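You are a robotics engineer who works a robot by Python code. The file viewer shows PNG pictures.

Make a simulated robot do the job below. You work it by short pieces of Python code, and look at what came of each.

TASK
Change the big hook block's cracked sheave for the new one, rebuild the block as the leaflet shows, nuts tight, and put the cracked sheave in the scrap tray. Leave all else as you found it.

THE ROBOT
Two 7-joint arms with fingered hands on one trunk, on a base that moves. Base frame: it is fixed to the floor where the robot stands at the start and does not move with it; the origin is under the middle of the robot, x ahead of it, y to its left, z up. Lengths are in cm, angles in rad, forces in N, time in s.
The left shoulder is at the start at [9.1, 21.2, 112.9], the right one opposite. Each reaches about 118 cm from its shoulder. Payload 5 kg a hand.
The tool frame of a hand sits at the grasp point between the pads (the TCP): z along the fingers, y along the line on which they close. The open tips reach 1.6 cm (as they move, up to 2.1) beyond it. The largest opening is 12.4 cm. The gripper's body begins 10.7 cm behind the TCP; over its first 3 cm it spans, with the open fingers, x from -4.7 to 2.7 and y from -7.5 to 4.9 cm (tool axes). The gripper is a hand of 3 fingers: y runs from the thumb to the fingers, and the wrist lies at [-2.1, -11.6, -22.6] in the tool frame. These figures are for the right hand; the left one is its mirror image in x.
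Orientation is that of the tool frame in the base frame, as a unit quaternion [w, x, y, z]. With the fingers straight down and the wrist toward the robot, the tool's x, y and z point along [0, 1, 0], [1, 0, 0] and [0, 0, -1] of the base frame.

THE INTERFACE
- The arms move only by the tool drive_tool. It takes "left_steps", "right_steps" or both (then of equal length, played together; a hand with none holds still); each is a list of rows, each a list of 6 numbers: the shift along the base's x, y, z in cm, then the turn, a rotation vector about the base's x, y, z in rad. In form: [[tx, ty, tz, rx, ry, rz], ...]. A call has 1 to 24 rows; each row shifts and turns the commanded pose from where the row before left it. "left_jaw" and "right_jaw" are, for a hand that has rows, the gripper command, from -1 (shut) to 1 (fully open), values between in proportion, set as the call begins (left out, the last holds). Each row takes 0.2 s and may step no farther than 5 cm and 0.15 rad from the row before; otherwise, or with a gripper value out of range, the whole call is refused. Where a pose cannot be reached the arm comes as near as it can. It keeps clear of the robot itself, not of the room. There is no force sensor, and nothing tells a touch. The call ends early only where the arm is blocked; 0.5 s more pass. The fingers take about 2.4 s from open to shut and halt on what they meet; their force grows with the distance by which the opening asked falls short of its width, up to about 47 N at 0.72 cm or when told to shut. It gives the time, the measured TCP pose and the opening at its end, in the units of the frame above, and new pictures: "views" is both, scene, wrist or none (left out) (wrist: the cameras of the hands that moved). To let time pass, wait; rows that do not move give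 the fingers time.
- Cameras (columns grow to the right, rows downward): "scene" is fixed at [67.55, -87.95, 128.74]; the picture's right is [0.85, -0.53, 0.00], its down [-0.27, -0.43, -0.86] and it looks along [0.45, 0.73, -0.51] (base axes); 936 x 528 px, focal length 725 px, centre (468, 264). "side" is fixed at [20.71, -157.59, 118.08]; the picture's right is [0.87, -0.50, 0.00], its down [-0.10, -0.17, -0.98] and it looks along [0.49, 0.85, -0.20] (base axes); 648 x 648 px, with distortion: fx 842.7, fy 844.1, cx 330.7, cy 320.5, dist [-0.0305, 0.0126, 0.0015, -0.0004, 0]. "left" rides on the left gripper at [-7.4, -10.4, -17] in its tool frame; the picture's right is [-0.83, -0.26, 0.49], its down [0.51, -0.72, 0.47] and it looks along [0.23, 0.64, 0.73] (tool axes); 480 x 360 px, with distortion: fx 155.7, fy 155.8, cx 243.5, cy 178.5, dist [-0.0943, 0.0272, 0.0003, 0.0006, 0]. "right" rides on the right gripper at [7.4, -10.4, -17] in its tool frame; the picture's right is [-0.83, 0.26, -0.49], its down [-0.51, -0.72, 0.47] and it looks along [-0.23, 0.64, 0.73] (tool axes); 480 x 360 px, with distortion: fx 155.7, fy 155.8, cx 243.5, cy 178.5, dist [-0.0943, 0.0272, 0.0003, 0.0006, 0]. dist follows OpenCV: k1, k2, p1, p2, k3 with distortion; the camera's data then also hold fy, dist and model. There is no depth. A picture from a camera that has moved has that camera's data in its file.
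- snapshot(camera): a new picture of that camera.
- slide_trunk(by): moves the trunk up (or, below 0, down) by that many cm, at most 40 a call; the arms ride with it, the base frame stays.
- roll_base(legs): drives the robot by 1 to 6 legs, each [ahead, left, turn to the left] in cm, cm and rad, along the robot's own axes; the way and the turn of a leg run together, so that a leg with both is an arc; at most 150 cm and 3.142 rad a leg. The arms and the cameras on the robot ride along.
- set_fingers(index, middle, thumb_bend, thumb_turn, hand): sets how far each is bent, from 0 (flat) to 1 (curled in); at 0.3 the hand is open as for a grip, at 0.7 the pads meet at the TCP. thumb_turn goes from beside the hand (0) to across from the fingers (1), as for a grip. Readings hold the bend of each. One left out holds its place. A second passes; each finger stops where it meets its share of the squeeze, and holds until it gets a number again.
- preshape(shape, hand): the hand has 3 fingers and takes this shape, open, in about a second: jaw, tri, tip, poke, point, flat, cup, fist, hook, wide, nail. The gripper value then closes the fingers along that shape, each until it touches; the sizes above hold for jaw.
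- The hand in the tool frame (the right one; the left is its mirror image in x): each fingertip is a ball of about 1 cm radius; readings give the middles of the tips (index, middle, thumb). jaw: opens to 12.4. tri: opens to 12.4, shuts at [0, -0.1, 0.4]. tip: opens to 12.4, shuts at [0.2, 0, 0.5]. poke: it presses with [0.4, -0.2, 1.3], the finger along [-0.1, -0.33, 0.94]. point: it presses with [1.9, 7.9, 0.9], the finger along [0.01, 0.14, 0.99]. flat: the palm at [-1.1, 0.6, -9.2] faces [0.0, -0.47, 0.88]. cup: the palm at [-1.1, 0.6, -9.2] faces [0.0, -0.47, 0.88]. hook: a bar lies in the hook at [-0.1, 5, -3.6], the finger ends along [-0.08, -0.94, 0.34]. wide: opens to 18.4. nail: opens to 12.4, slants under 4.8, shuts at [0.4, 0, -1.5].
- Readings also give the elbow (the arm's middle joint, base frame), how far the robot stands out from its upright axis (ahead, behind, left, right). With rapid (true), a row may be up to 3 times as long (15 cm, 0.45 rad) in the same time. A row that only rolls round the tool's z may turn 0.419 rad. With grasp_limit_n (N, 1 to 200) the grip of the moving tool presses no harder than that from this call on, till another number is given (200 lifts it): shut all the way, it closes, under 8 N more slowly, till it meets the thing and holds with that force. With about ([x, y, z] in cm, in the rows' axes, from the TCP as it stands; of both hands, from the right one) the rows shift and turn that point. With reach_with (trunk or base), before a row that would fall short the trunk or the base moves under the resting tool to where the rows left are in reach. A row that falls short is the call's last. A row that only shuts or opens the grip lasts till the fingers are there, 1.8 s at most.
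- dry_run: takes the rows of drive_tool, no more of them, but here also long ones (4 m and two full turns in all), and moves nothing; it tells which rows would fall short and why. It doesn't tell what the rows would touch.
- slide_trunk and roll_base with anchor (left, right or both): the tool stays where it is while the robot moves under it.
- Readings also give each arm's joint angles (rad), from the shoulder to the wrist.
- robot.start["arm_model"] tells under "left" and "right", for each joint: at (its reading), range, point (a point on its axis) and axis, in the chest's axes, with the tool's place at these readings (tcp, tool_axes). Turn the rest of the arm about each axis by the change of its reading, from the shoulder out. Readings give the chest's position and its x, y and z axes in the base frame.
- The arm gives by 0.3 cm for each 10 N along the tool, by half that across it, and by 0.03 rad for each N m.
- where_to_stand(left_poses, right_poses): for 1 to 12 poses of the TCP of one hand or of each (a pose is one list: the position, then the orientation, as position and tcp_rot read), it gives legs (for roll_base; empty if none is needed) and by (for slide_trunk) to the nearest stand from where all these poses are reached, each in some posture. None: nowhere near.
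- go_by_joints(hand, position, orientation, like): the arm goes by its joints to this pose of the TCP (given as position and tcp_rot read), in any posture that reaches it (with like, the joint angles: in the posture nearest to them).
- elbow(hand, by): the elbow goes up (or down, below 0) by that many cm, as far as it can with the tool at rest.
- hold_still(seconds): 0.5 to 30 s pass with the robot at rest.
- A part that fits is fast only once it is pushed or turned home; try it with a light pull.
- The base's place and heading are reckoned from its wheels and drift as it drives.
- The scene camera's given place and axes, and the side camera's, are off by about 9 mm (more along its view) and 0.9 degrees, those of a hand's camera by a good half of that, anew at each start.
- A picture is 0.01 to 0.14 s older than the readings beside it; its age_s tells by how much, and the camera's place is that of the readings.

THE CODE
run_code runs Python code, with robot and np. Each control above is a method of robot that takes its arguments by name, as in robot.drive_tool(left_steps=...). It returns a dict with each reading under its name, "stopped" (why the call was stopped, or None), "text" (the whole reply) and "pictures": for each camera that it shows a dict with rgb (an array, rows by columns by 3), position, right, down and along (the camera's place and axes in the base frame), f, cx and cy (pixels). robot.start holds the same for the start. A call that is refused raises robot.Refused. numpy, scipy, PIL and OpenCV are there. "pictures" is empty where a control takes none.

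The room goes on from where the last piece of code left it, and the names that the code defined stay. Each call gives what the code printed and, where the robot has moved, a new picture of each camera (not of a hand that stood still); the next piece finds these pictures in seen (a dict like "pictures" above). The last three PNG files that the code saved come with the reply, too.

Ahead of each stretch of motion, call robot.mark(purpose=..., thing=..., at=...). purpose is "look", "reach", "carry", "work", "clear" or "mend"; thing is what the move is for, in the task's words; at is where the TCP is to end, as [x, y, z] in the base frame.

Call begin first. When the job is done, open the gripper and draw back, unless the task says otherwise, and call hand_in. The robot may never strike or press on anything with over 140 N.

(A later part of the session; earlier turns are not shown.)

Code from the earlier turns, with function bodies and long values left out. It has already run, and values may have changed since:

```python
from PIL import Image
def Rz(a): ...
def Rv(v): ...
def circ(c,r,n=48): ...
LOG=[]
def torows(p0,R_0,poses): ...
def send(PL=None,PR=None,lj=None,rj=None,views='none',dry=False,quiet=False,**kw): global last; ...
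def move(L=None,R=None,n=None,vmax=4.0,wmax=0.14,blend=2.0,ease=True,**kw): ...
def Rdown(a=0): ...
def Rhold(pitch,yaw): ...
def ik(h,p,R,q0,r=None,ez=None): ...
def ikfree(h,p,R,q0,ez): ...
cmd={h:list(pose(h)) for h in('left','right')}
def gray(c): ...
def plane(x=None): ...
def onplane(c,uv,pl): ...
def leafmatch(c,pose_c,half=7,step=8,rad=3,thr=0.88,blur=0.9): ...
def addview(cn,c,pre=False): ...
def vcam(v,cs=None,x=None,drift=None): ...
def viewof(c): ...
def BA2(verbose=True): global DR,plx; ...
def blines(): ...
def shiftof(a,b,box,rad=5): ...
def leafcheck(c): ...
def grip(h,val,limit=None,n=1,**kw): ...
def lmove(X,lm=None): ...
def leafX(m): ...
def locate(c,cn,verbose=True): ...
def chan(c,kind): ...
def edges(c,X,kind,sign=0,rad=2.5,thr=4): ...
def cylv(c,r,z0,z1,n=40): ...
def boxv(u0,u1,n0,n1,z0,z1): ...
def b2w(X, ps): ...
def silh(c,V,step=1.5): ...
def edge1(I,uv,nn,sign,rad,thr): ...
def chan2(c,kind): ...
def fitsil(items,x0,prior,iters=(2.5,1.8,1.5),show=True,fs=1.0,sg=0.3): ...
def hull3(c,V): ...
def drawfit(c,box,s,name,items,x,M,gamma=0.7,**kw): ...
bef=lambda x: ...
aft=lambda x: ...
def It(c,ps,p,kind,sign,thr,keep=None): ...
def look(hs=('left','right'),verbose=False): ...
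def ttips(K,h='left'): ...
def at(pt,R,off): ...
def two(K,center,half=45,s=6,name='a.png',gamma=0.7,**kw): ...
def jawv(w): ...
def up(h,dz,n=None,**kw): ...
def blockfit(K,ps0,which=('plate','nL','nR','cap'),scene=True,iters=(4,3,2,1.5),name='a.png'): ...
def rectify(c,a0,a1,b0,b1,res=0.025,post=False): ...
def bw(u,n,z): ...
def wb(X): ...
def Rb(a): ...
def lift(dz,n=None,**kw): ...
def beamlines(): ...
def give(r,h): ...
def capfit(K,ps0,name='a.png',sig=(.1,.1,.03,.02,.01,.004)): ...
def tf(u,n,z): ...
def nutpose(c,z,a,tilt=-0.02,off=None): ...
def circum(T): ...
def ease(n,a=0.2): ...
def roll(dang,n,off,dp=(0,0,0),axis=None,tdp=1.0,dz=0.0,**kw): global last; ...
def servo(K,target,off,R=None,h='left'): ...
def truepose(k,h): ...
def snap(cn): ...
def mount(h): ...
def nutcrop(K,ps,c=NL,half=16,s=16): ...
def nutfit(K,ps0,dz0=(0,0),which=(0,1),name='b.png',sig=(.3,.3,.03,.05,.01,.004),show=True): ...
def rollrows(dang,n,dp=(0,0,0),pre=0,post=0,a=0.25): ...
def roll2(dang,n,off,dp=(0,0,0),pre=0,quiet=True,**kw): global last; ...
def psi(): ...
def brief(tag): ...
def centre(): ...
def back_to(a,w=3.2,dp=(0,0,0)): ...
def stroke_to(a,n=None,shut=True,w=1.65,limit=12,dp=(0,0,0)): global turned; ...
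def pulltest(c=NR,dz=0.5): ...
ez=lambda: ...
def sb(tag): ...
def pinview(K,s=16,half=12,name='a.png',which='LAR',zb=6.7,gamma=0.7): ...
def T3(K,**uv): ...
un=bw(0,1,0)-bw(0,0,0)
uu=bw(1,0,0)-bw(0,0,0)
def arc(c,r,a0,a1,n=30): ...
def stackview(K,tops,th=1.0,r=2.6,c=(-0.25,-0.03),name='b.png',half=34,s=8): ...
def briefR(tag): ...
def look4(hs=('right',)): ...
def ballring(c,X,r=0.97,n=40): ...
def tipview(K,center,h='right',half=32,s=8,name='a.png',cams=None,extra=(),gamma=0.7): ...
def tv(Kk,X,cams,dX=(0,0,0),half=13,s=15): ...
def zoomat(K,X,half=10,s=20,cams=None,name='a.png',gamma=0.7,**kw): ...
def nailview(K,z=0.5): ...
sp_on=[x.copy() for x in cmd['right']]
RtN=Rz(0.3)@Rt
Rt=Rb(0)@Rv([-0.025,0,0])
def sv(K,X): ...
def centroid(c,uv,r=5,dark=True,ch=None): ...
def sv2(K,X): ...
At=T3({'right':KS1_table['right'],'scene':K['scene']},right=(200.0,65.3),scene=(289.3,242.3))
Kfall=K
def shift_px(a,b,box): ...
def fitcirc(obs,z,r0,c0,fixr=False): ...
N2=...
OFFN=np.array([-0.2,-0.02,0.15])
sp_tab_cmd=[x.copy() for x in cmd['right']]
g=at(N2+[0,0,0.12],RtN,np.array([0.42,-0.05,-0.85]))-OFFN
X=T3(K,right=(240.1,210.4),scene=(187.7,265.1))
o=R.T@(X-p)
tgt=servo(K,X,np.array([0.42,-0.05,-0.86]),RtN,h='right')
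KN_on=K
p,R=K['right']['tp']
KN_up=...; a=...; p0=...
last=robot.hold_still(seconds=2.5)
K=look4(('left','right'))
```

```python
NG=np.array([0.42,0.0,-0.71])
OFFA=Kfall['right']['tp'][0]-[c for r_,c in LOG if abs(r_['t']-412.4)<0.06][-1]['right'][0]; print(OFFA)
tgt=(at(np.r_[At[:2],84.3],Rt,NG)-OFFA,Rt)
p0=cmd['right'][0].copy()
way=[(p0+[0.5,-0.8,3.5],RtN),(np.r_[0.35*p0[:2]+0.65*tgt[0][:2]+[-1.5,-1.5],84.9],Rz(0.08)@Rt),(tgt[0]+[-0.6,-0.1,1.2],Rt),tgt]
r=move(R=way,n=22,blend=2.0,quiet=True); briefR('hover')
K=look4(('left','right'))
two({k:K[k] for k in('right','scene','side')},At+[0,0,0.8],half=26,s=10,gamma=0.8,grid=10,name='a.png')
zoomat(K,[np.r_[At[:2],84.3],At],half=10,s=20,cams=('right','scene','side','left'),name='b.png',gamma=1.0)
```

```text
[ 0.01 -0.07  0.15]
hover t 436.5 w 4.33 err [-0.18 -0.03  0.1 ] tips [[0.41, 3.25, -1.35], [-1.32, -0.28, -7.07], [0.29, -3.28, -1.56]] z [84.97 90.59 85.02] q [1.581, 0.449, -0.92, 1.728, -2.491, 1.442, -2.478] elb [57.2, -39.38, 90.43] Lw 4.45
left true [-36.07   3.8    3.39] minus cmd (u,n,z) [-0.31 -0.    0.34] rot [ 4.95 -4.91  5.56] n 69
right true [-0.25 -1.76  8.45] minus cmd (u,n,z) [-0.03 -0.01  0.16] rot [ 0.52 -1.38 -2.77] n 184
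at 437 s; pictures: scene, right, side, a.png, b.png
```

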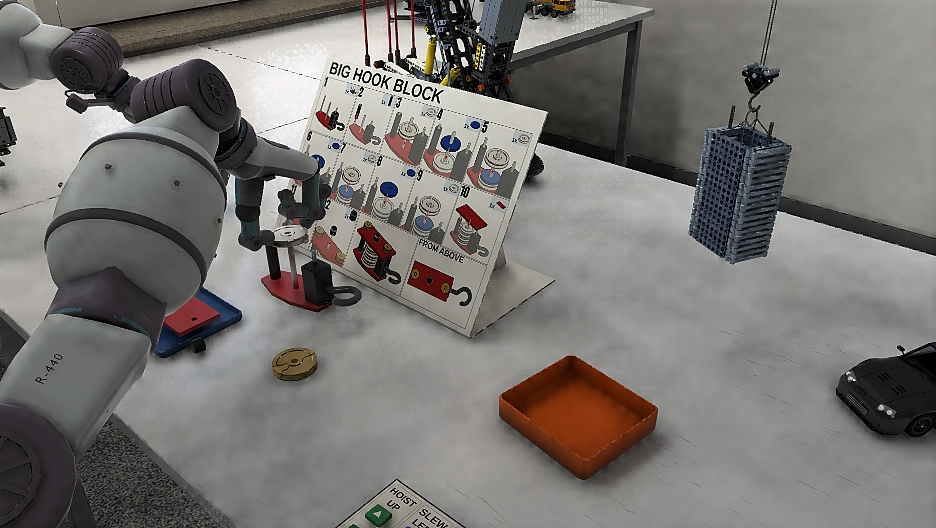

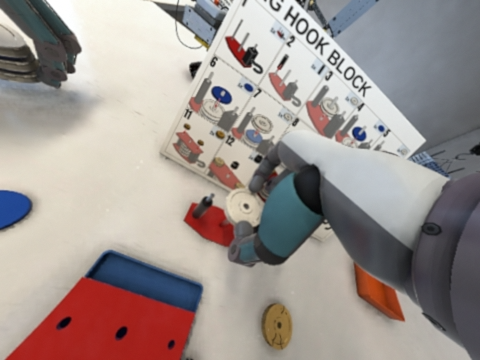

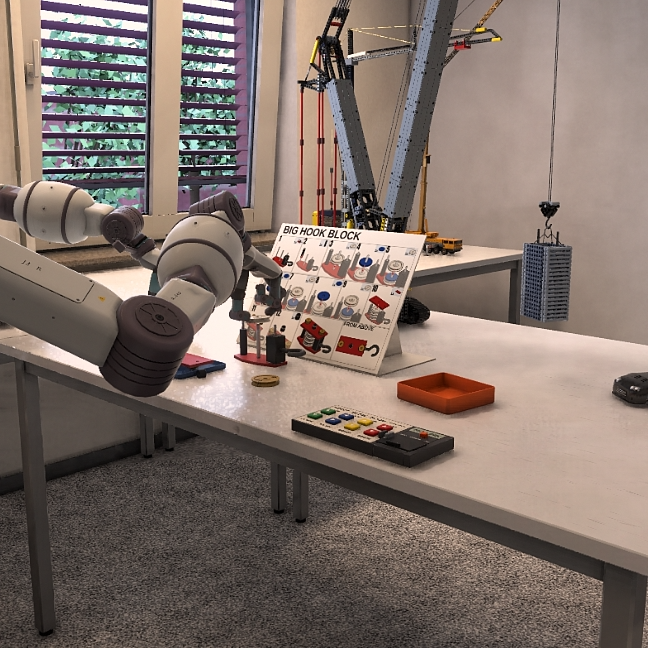

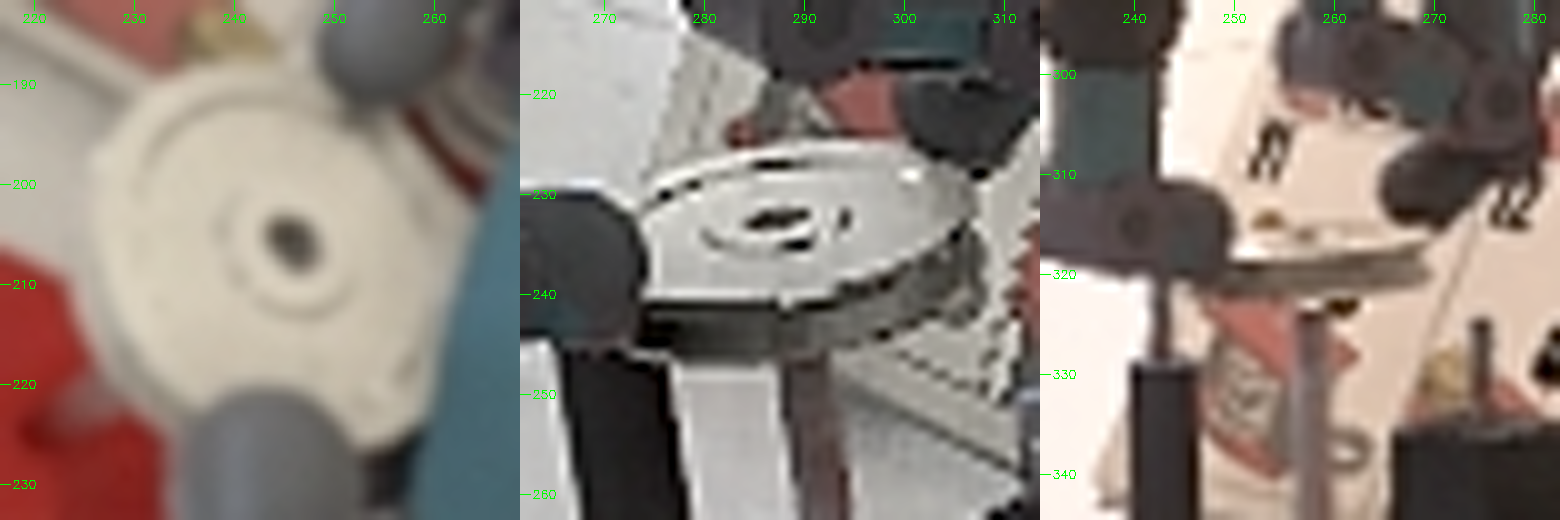

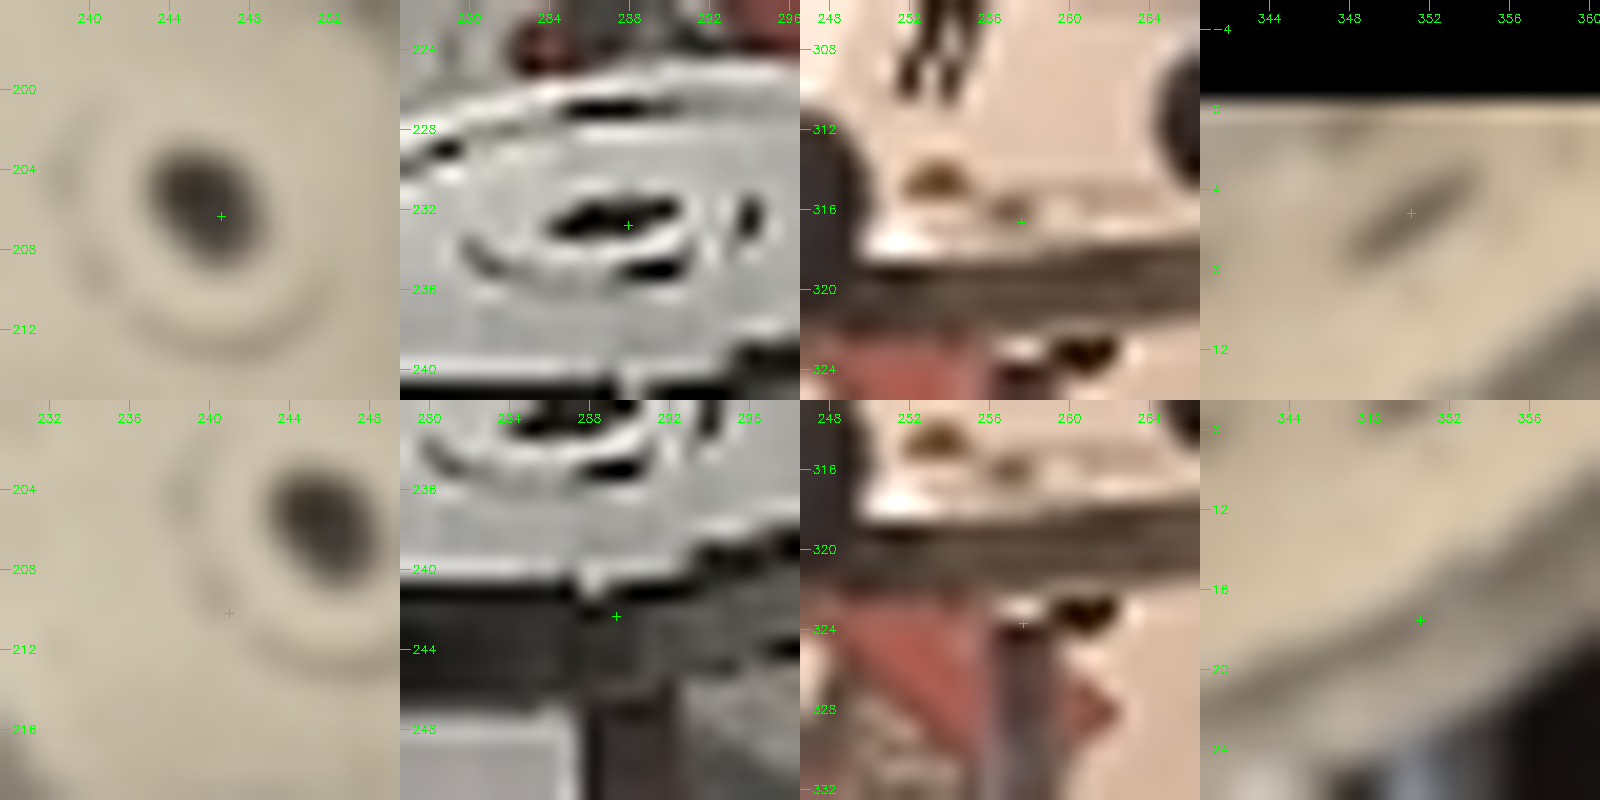

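```python
H=T3(K,right=(245.8,205.9),scene=(287.3,232.4)); H4=T3(K,right=(245.8,205.9),scene=(287.3,232.4),side=(256.9,316.2),left=(351.2,5.4))
A2=T3(Kfall,right=(239.7,212.0),scene=(289.3,242.4)); A4=T3(Kfall,right=(239.7,212.0),scene=(289.3,242.4),side=(257.7,323.6),left=(350.8,17.5))
print(wb(H)-wb(A2),wb(H4)-wb(A4))
ims=[]
for tu,tn in((0,0),(0.06,0),(0.06,0.03)):
    Rr=Rv(-un*tu+uu*tn); ring=H+(circ([0,0,0],2.67))@Rr.T; ring2=H+(circ([0,0,-1.0],2.67))@Rr.T
    ims.append(two({k:K[k] for k in('right','scene','side')},At+[0,0,1.2],half=23,s=8,gamma=0.8,name=None,lines=[ring,ring2]))
Image.fromarray(np.vstack(ims)).save('a.png')
```

```text
[93.26 -0.12 84.32] blk [-0.6  -0.57  9.19] [[0.0, -0.0], [-0.0, 0.0]]
[93.23 -0.11 84.34] blk [-0.62 -0.59  9.21] [[-0.0, 0.0], [-0.2, -0.1], [0.1, 0.2], [-0.1, -0.2]]
[93.25 -0.35 82.86] blk [-0.38 -0.63  7.73] [[0.1, -0.1], [-0.1, 0.1]]
[93.27 -0.32 82.83] blk [-0.4 -0.6  7.7] [[-0.1, -0.3], [-0.0, 0.2], [0.0, 0.1], [0.2, -0.4]]
[-0.23  0.06  1.46] [-0.22  0.01  1.51]
at 437 s; pictures: a.png
```

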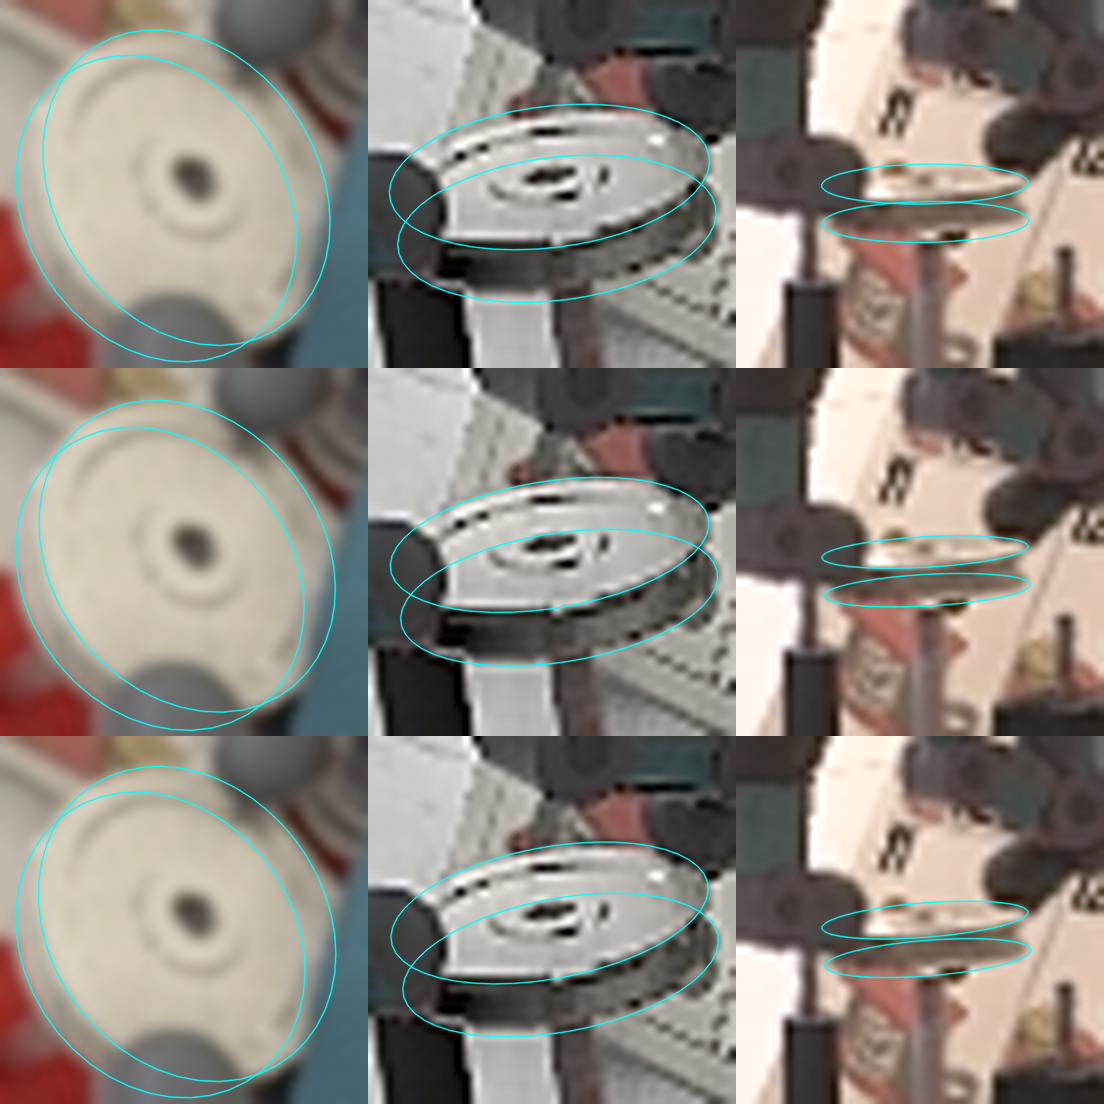

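```python
p,R=K['right']['tp']; nrm=Rv(-un*0.075)@np.array([0,0,1.]); Hb=H-1.0*nrm; NB=R.T@(Hb-p); print(NB)
Rlev=Rv(un*0.06)@Rt
Aim=np.r_[(A2[:2]+A4[:2])/2,82.84]
tgt=servo(K,Aim+[0,0,0.15],NB,Rlev,h='right')
r=move(R=[tgt],n=4,quiet=True); briefR('near')
K=look4(('left','right'))
two({k:K[k] for k in('right','scene','side')},At+[0,0,0.8],half=26,s=10,gamma=0.8,grid=10,name='a.png')
zoomat(K,[Aim+[0,0,1.15]],half=10,s=20,cams=('right','scene','side','left'),name='b.png',gamma=1.0)
```

```text
[ 0.36 -0.03  0.28]
near t 437.8 w 4.33 err [-0.27 -0.1   0.04] tips [[0.41, 3.25, -1.35], [-1.32, -0.28, -7.07], [0.29, -3.28, -1.56]] z [84.59 90.09 84.62] q [1.559, 0.463, -0.895, 1.73, -2.459, 1.405, -2.477] elb [56.59, -39.84, 89.38] Lw 4.52
left true [-36.06   3.79   3.41] minus cmd (u,n,z) [-0.3  -0.01  0.36] rot [ 5.29 -5.    5.84] n 68
right true [-0.02 -1.89  8.1 ] minus cmd (u,n,z) [ 0.05 -0.09  0.16] rot [-3.88 -5.83 -1.75] n 206
at 438 s; pictures: scene, right, side, a.png, b.png
```

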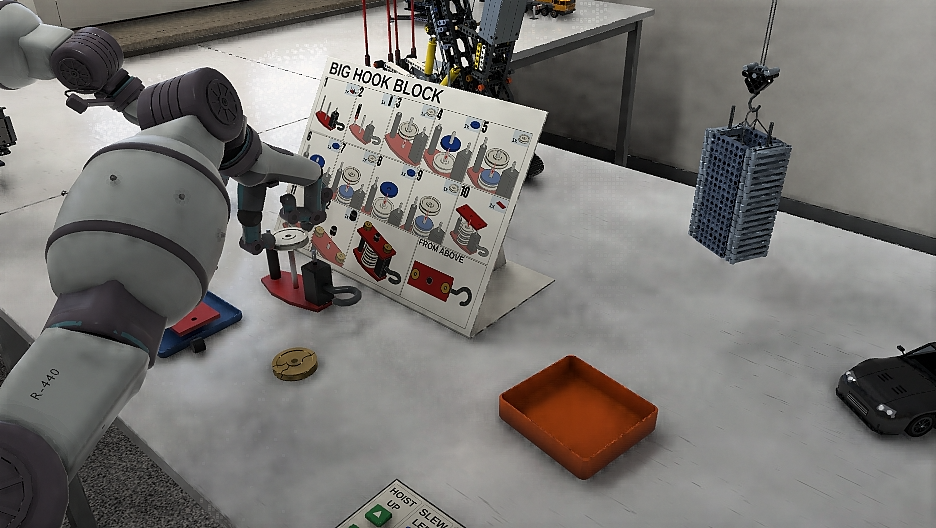

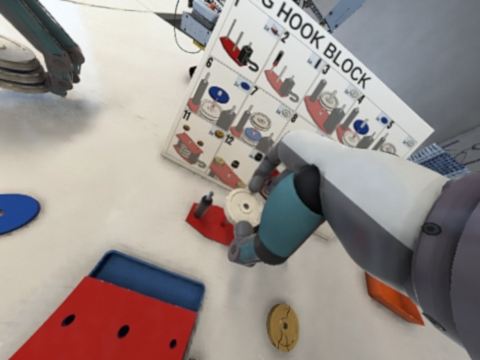

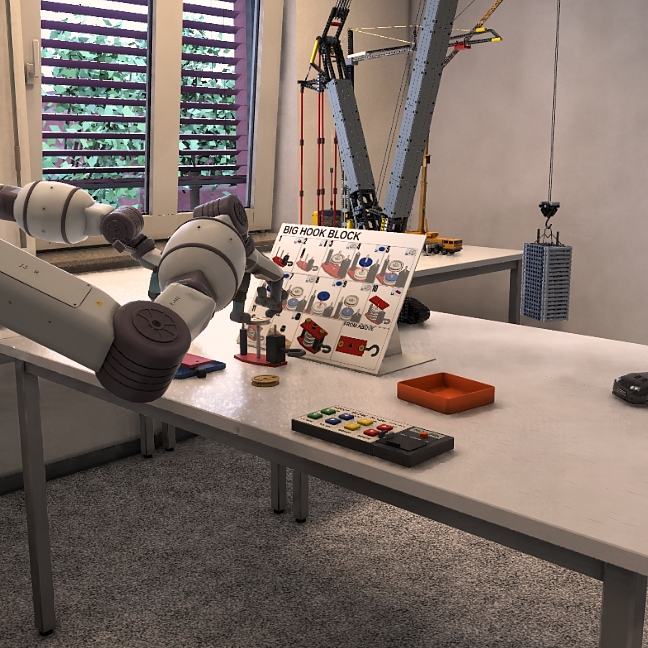

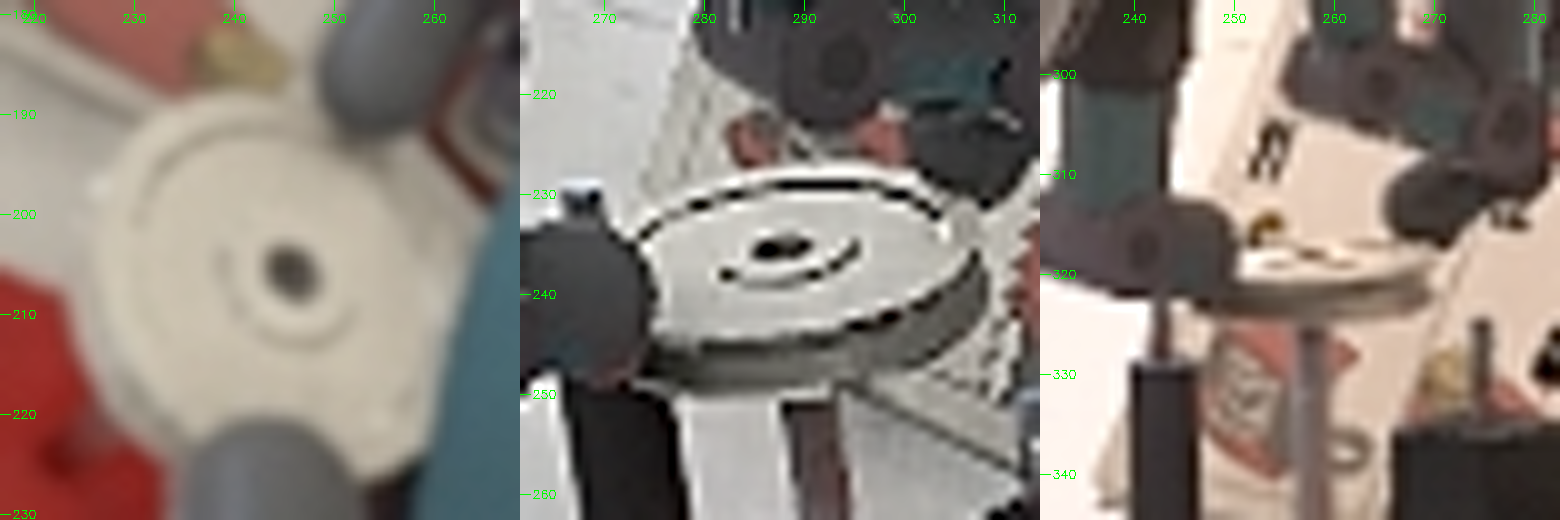

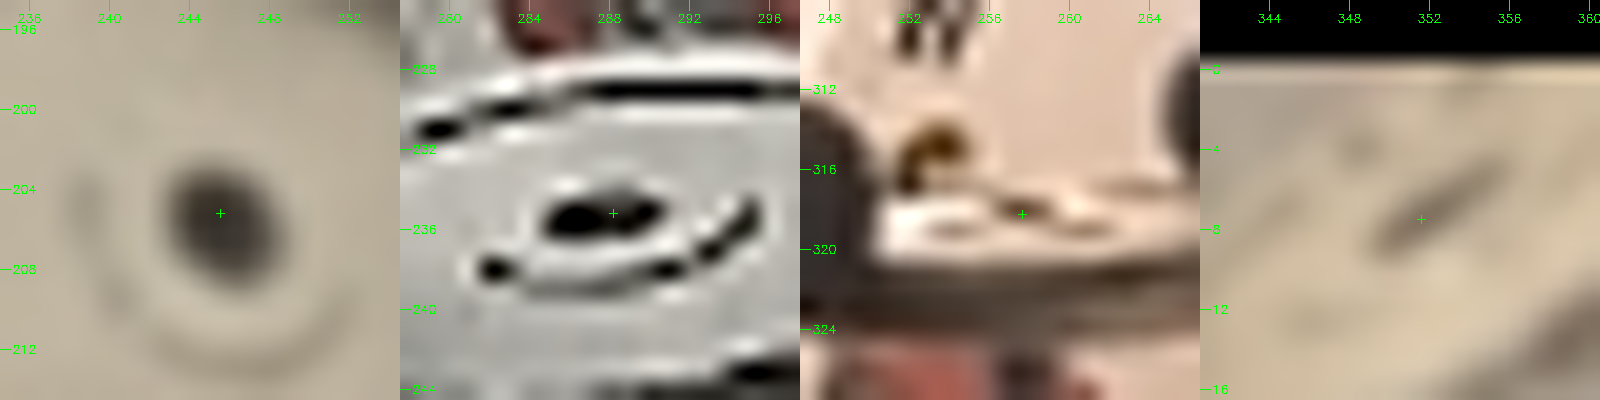

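```python
import inspect
K=look4(('right','left'))
H=T3(K,right=(245.7,206.0),scene=(287.7,235.4),side=(257.6,318.0),left=(352.4,7.0))
print('Aim',Aim,wb(Aim), 'diff u,n',(Aim-H)@uu,(Aim-H)@un)
zoomat(K,[H],half=12,s=16,gamma=0.7)
briefR('now')
```

```text
right true [-0.02 -1.89  8.09] minus cmd (u,n,z) [ 0.05 -0.09  0.16] rot [-3.82 -6.01 -1.8 ] n 207
left true [-36.06   3.78   3.41] minus cmd (u,n,z) [-0.3  -0.01  0.36] rot [ 5.3  -4.98  5.88] n 68
[93.18 -0.41 84.01] blk [-0.35 -0.71  8.88] [[0.1, -0.1], [0.1, -0.0], [-0.2, 0.2], [-0.0, -0.3]]
Aim [93.26 -0.33 82.84] [-0.39 -0.61  7.71] diff u,n -0.04037460922962619 0.09923556264782192
now t 437.8 w 4.33 err [-0.27 -0.1   0.04] tips [[0.41, 3.25, -1.35], [-1.32, -0.28, -7.07], [0.29, -3.28, -1.56]] z [84.59 90.09 84.62] q [1.559, 0.463, -0.895, 1.73, -2.459, 1.405, -2.477] elb [56.59, -39.84, 89.38] Lw 4.52
at 438 s; pictures: a.png
```

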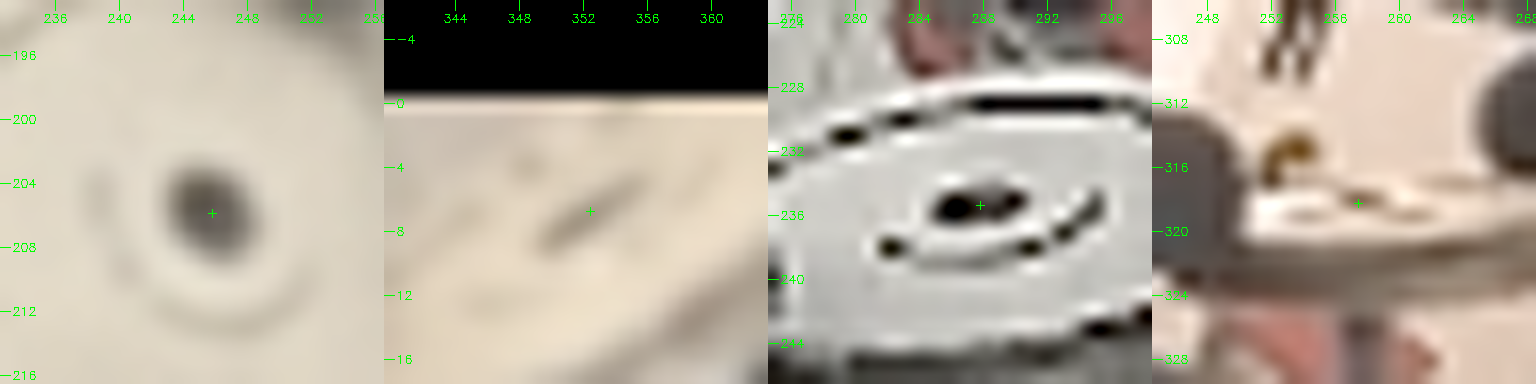

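```python
p=cmd['right'][0]+0.10*un-0.035*uu+[0,0,-0.03]
move(R=[(p,cmd['right'][1])],n=2,quiet=True); briefR('shift')
K=look4(('right','left'))
zoomat(K,[Aim+[0,0,1.14],Aim],half=12,s=16,gamma=0.7)
```

```text
shift t 438.5 w 4.33 err [-0.2  -0.13 -0.03] tips [[0.41, 3.25, -1.35], [-1.32, -0.28, -7.07], [0.29, -3.28, -1.56]] z [84.49 89.99 84.52] q [1.56, 0.461, -0.897, 1.724, -2.459, 1.403, -2.478] elb [56.88, -40.16, 89.68] Lw 4.52
right true [-0.04 -1.72  7.95] minus cmd (u,n,z) [ 0.06 -0.02  0.04] rot [-4.27 -5.88 -1.5 ] n 210
left true [-36.07   3.79   3.4 ] minus cmd (u,n,z) [-0.32 -0.01  0.35] rot [ 5.19 -5.03  5.89] n 68
at 439 s; pictures: scene, side, a.png
```

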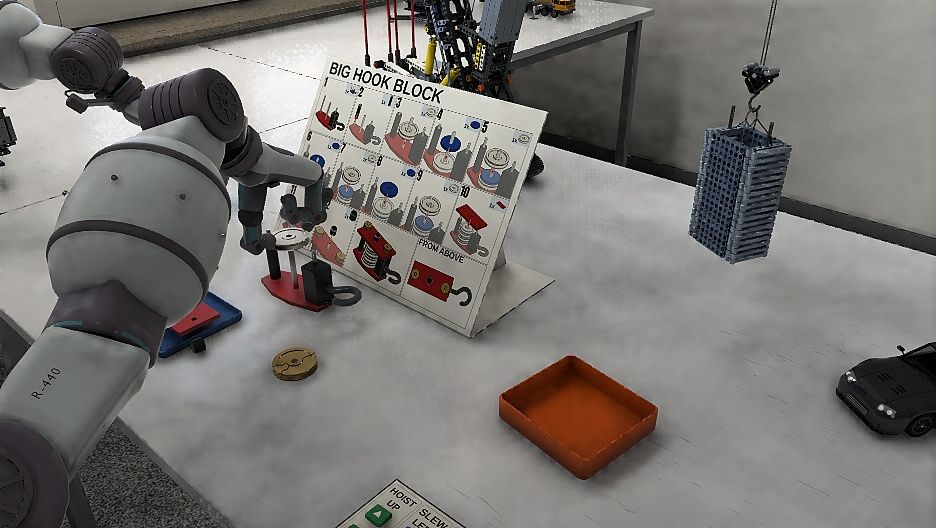

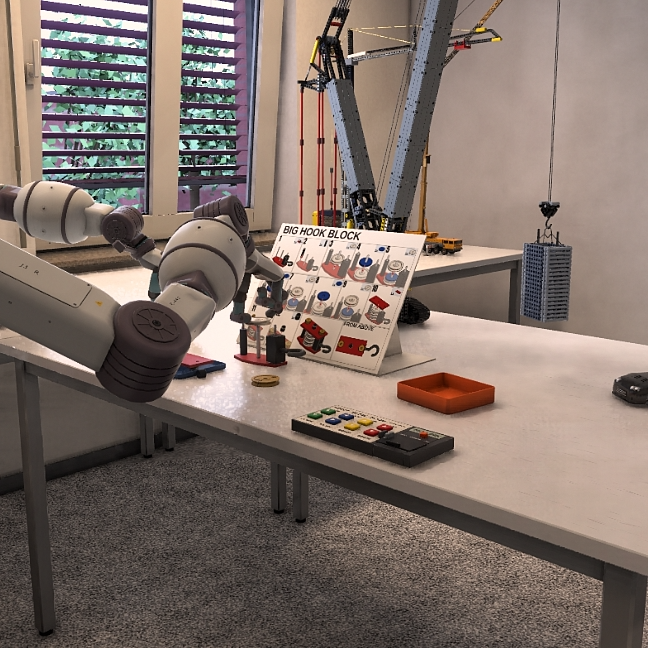

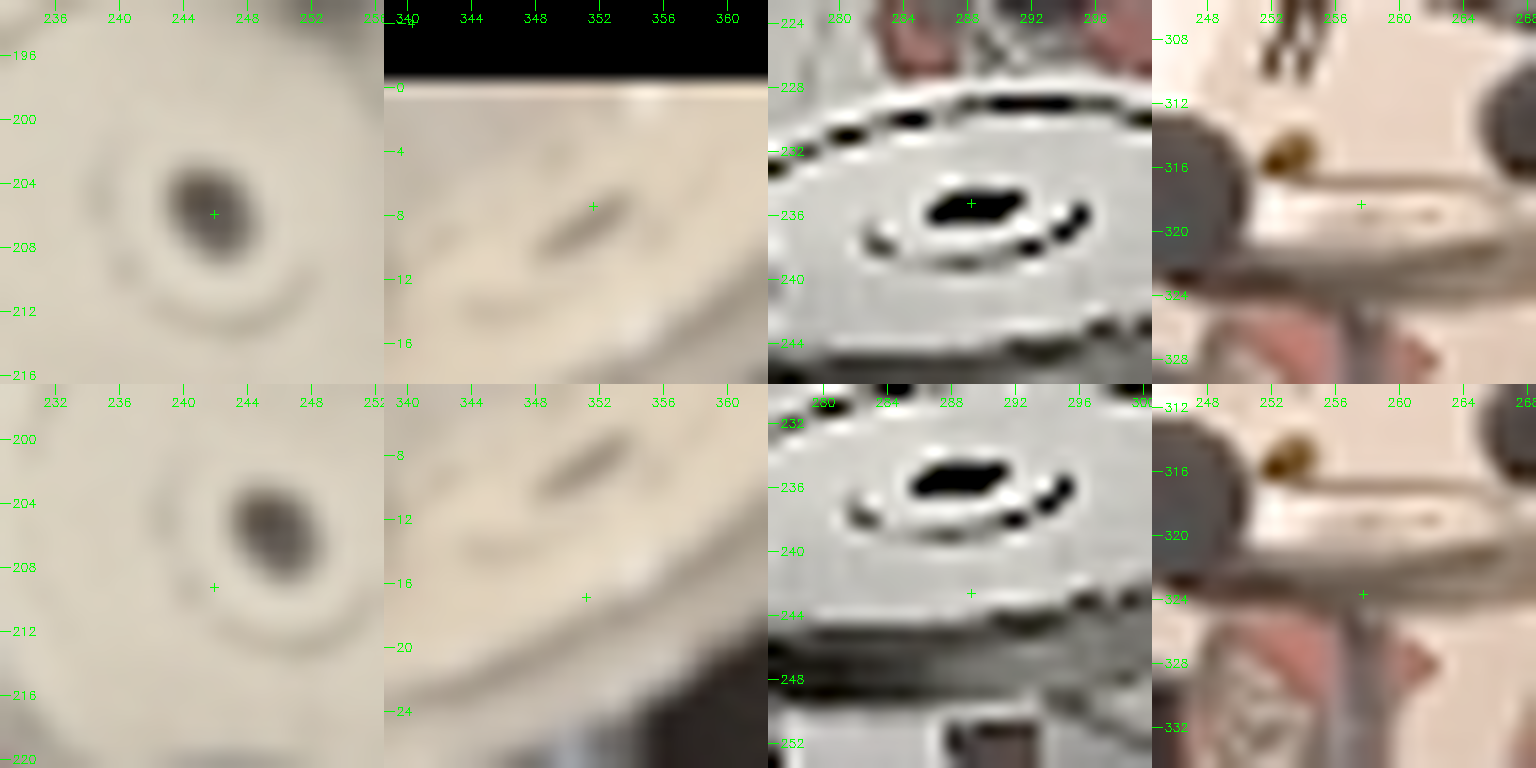

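```python
H=T3(K,right=(245.7,206.0),scene=(288.5,235.6),side=(257.9,318.8),left=(351.0,8.8))
print('diff u,n',(Aim-H)@uu,(Aim-H)@un,(H-Aim)[2])
p,R=K['right']['tp']; print(p+R@np.array(NB), (Aim-(p+R@np.array(NB)))@np.c_[uu,un,[0,0,1]])
```

```text
[93.32 -0.31 83.87] blk [-0.39 -0.56  8.74] [[-0.1, -0.1], [0.1, 0.2], [-0.1, -0.1], [0.1, -0.2]]
diff u,n 0.008275749693205863 -0.05557252325963543 1.0277982306784281
[93.37 -0.36 82.84] [-0.06 -0.09 -0.  ]
at 439 s; pictures: none, as the robot has not moved
```

```python
p=cmd['right'][0]-0.04*un+[0,0,-0.4]
move(R=[(p,cmd['right'][1])],n=4,quiet=True); briefR('down')
K=look4(('right','left'))
zoomat(K,[Aim+[0,0,0.63]],half=24,s=8,gamma=0.7)
p,R=K['right']['tp']; print(p+R@np.array(NB), (Aim-(p+R@np.array(NB)))@np.c_[uu,un,[0,0,1]])
```

```text
down t 439.7 w 4.33 err [-0.25 -0.2   0.  ] tips [[0.41, 3.25, -1.35], [-1.32, -0.28, -7.07], [0.29, -3.28, -1.56]] z [84.12 89.62 84.15] q [1.555, 0.463, -0.901, 1.726, -2.463, 1.398, -2.477] elb [56.46, -40.23, 89.3] Lw 4.52
right true [-0.05 -1.87  7.6 ] minus cmd (u,n,z) [ 0.05 -0.13  0.09] rot [-4.71 -4.4  -2.13] n 201
left true [-36.07   3.79   3.4 ] minus cmd (u,n,z) [-0.31 -0.01  0.35] rot [ 5.2  -4.75  5.71] n 67
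[93.22 -0.4  82.49] [-0.06  0.05  0.35]
at 440 s; pictures: scene, right, side, a.png
```

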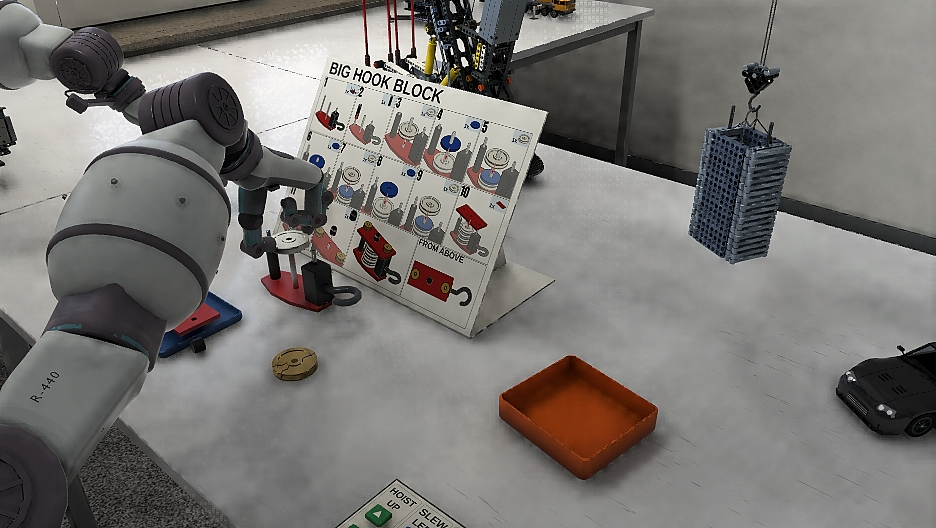

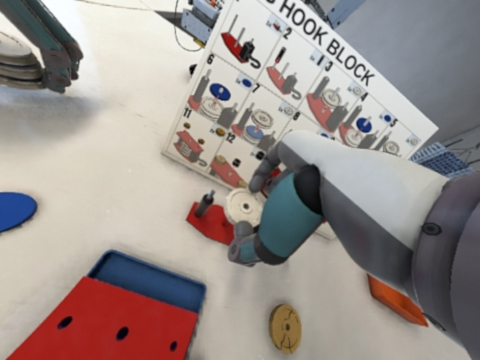

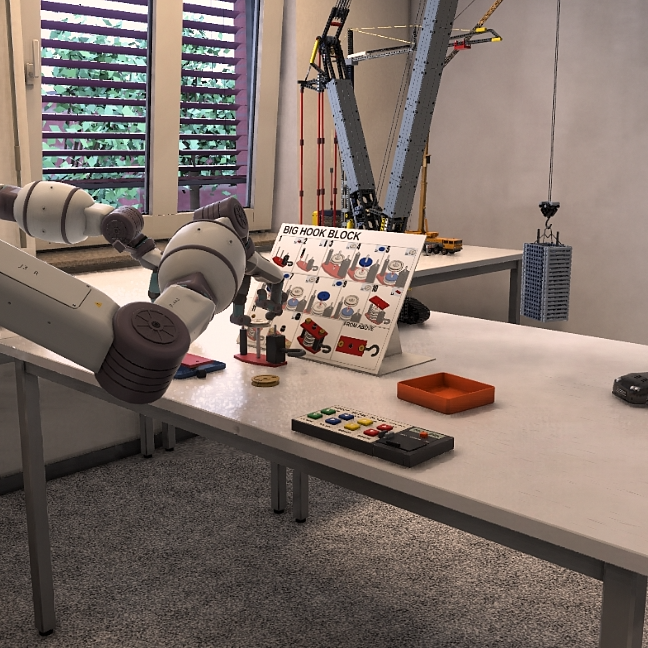

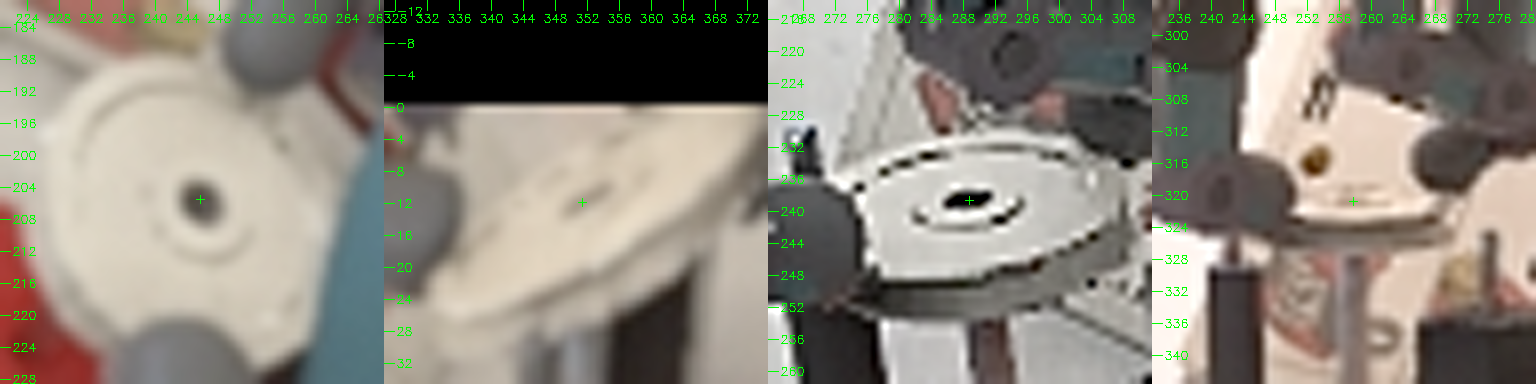

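```python
p=cmd['right'][0]+0.03*un+[0,0,-1.6]
move(R=[(p,cmd['right'][1])],n=6,quiet=True); briefR('down')
K=look4(('right','left'))
zoomat(K,[Aim+[0,0,-0.9]],half=24,s=8,gamma=0.7)
p,R=K['right']['tp']; print(p+R@np.array(NB), (Aim-(p+R@np.array(NB)))@np.c_[uu,un,[0,0,1]])
```

```text
down t 441.1 w 4.28 err [-0.23 -0.1   0.  ] tips [[0.41, 3.25, -1.35], [-1.32, -0.28, -7.07], [0.29, -3.28, -1.56]] z [82.52 88.02 82.55] q [1.539, 0.464, -0.909, 1.717, -2.473, 1.374, -2.475] elb [56.04, -39.84, 88.73] Lw 4.52
right true [-0.04 -1.78  6.07] minus cmd (u,n,z) [ 0.06 -0.07  0.17] rot [-4.51 -4.52 -2.15] n 235
left true [-36.08   3.79   3.42] minus cmd (u,n,z) [-0.32 -0.01  0.37] rot [ 5.44 -4.64  5.5 ] n 64
[93.31 -0.38 80.97] [-0.07 -0.04  1.87]
at 441 s; pictures: scene, right, side, a.png
```

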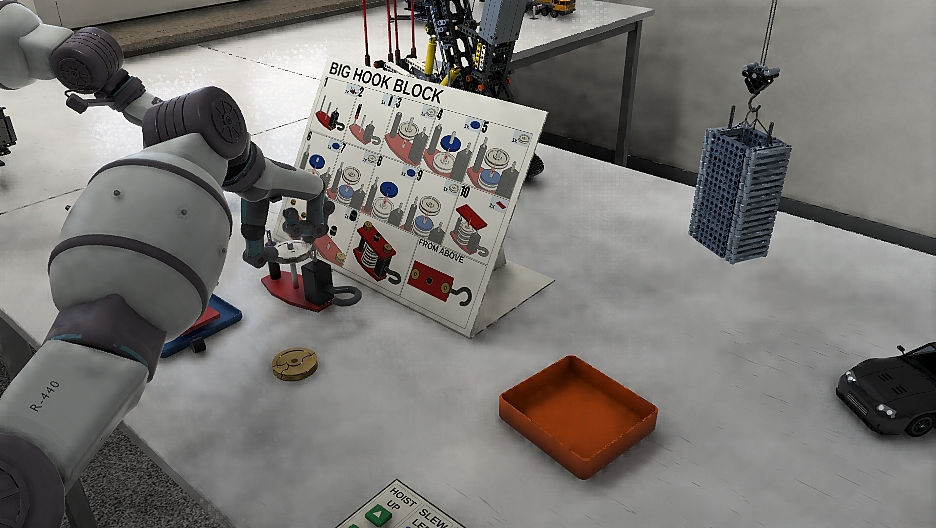

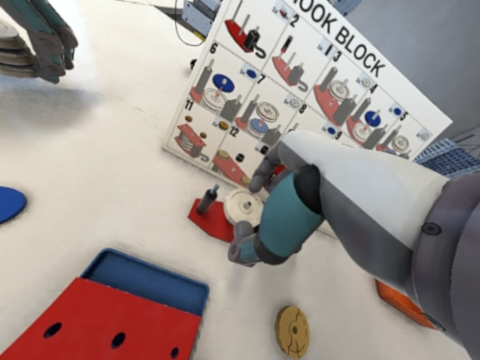

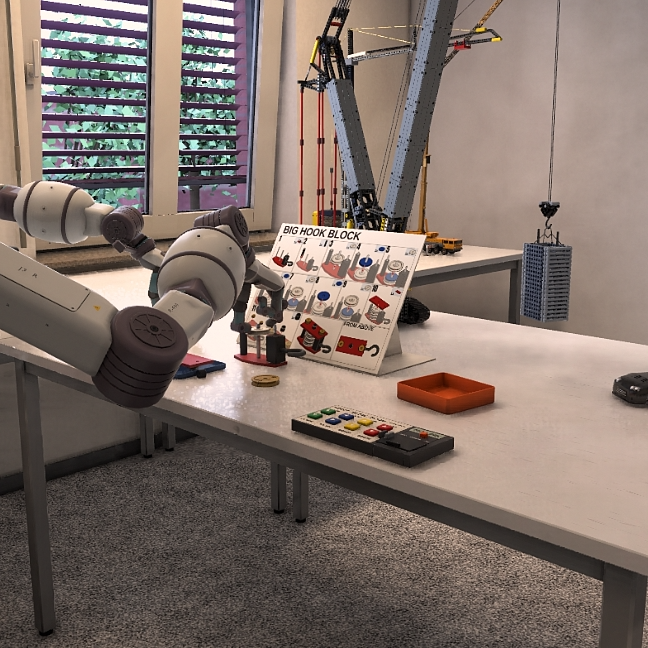

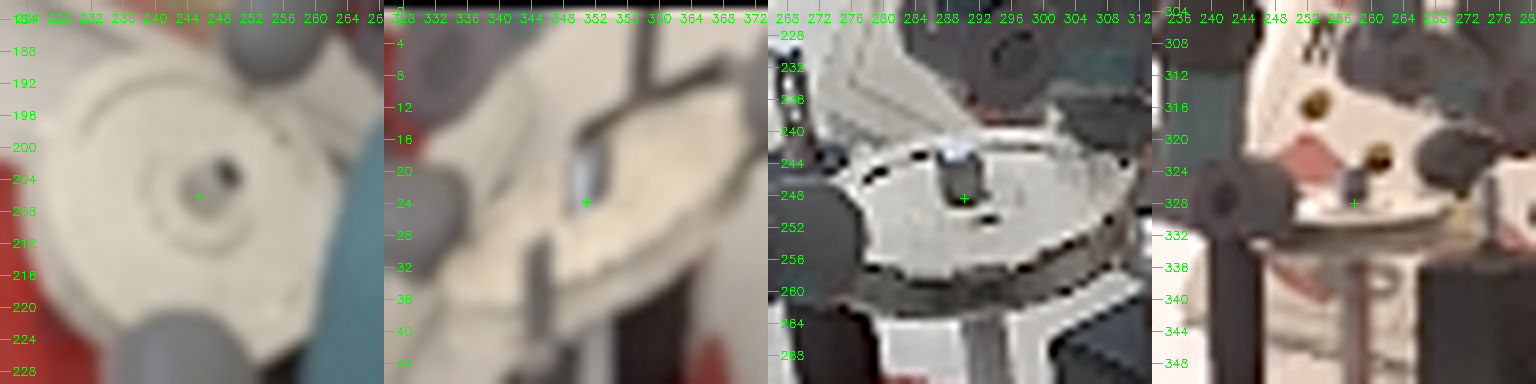

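```python
p=cmd['right'][0]+[0,0,-5.15]
move(R=[(p,cmd['right'][1])],n=12,quiet=True); briefR('down')
K=look4(('right','left'))
p,R=K['right']['tp']; print(p+R@np.array(NB), (Aim-(p+R@np.array(NB)))@np.c_[uu,un,[0,0,1]])
zoomat(K,[Aim+[0,0,-5.0]],half=38,s=5,gamma=0.7)
```

```text
down t 444.0 w 4.28 err [-0.39 -0.24  0.04] tips [[0.41, 3.25, -1.35], [-1.32, -0.28, -7.07], [0.29, -3.28, -1.56]] z [77.41 82.91 77.44] q [1.482, 0.466, -0.932, 1.689, -2.52, 1.3, -2.478] elb [54.69, -40.25, 86.89] Lw 4.52
right true [-0.03 -1.83  0.93] minus cmd (u,n,z) [ 0.07 -0.12  0.17] rot [-4.82 -4.72 -2.47] n 290
left true [-36.08   3.8    3.42] minus cmd (u,n,z) [-0.32  0.    0.37] rot [ 5.4  -4.53  5.27] n 67
[93.26 -0.41 75.82] [-0.12 -0.01  7.02]
at 444 s; pictures: scene, right, side, a.png
```

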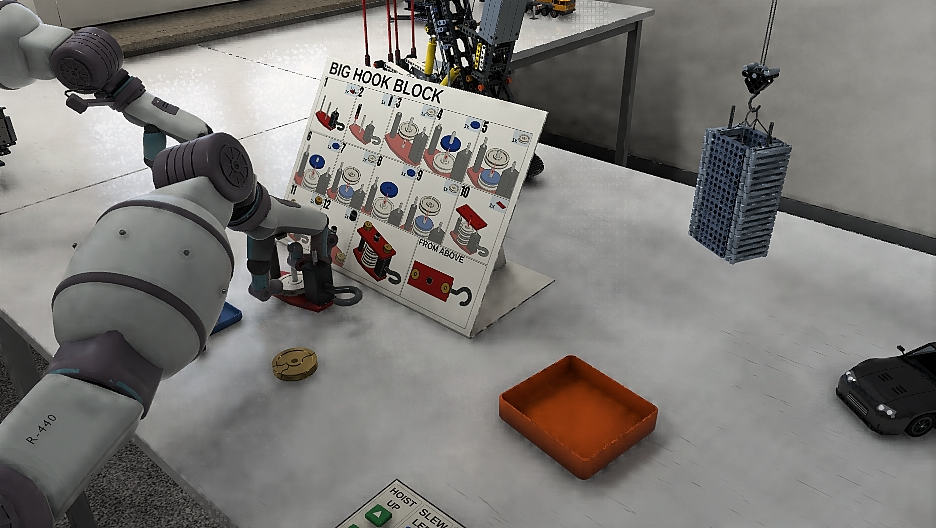

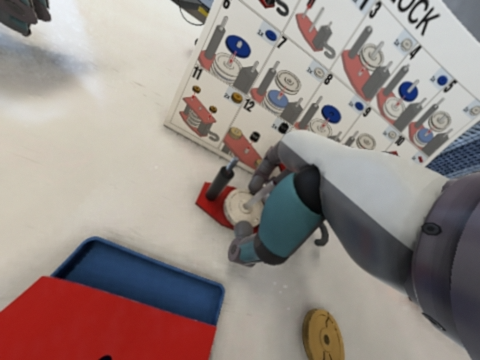

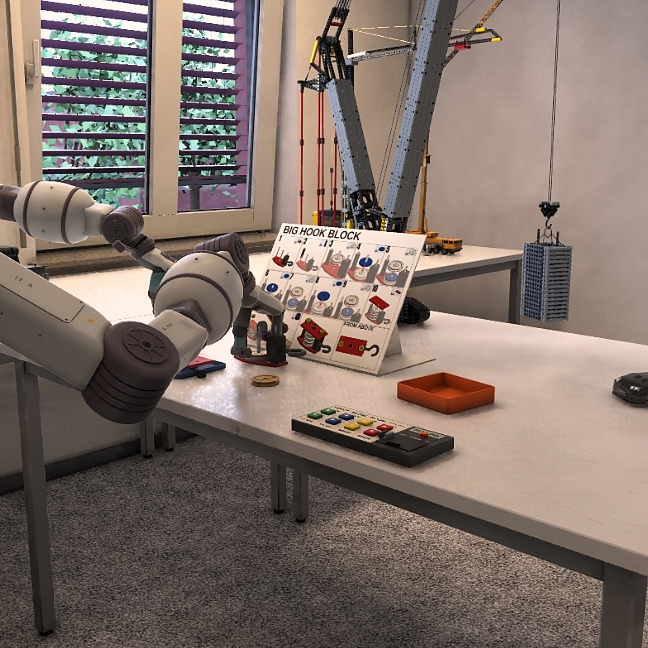

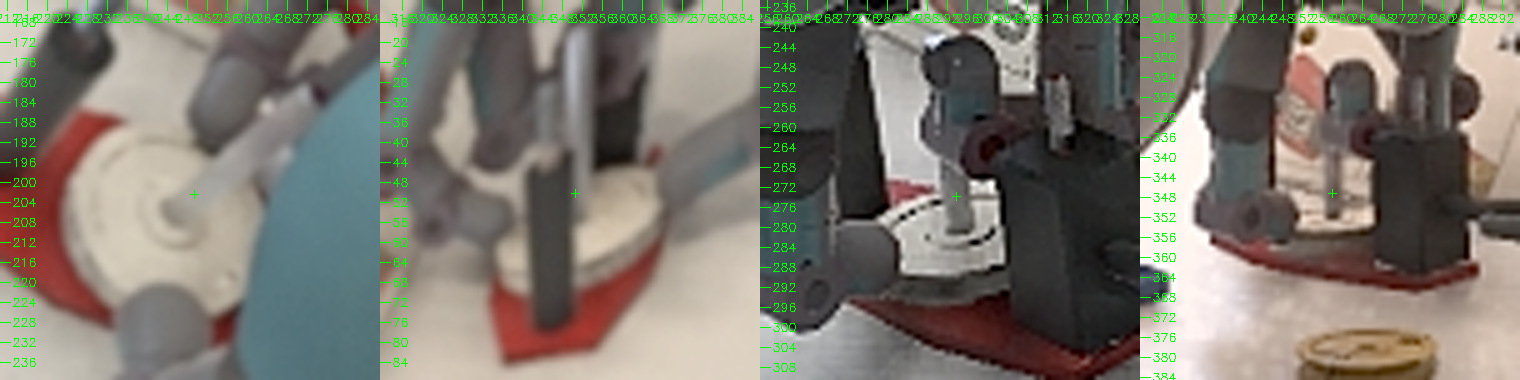

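```python
move(R=[(cmd['right'][0]+[0,0,-0.12],cmd['right'][1])],n=1,quiet=True); briefR('seat')
S1new_cmd=[x.copy() for x in cmd['right']]
robot.mark(purpose='clear',thing='new sheave',at=[float(v) for v in cmd['right'][0]+[0,0,9]])
grip('right',jawv(5.1),limit=7,quiet=True); briefR('open')
print('sp_tab_cmd',sp_tab_cmd, 'sp_on',sp_on)
p0=cmd['right'][0].copy()
pt=np.array(sp_tab_cmd[0])
W=[(p0+[0,0,9.3],cmd['right'][1]),(np.r_[0.5*(p0[:2]+pt[:2]),85.5],Rz(0.15)@Rt),(pt+[0,0,6.5],RtN),(pt+[0,0,2.2],RtN)]
move(R=W,n=22,dry=True)
```

```text
seat t 444.5 w 4.28 err [-0.36 -0.11  0.13] tips [[0.41, 3.25, -1.35], [-1.32, -0.28, -7.07], [0.45, -3.3, -1.59]] z [77.38 82.88 77.45] q [1.482, 0.466, -0.932, 1.688, -2.52, 1.299, -2.478] elb [54.64, -39.92, 86.6] Lw 4.43
open t 445.8 w 5.07 err [-0.35 -0.11  0.14] tips [[0.25, 3.66, -1.27], [-1.24, -0.41, -5.79], [0.33, -3.55, -1.46]] z [77.31 81.62 77.32] q [1.482, 0.466, -0.932, 1.688, -2.52, 1.299, -2.478] elb [54.64, -39.92, 86.6] Lw 4.43
sp_tab_cmd [array([77.98, 19.04, 74.6 ]), array([[-0.55,  0.83,  0.01],
       [ 0.83,  0.55,  0.02],
       [ 0.01,  0.02, -1.  ]])] sp_on [array([93.85, -0.83, 76.18]), array([[-0.28,  0.96,  0.02],
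       [ 0.96,  0.28,  0.01],
       [ 0.01,  0.02, -1.  ]])]
every row is in reach
right fingertips at the last pose, as now bent (base frame): [[80.5, 21.2, 78.1], [78.0, 17.6, 82.6], [74.5, 17.2, 78.2]]
at 446 s; pictures: scene, right, side
```

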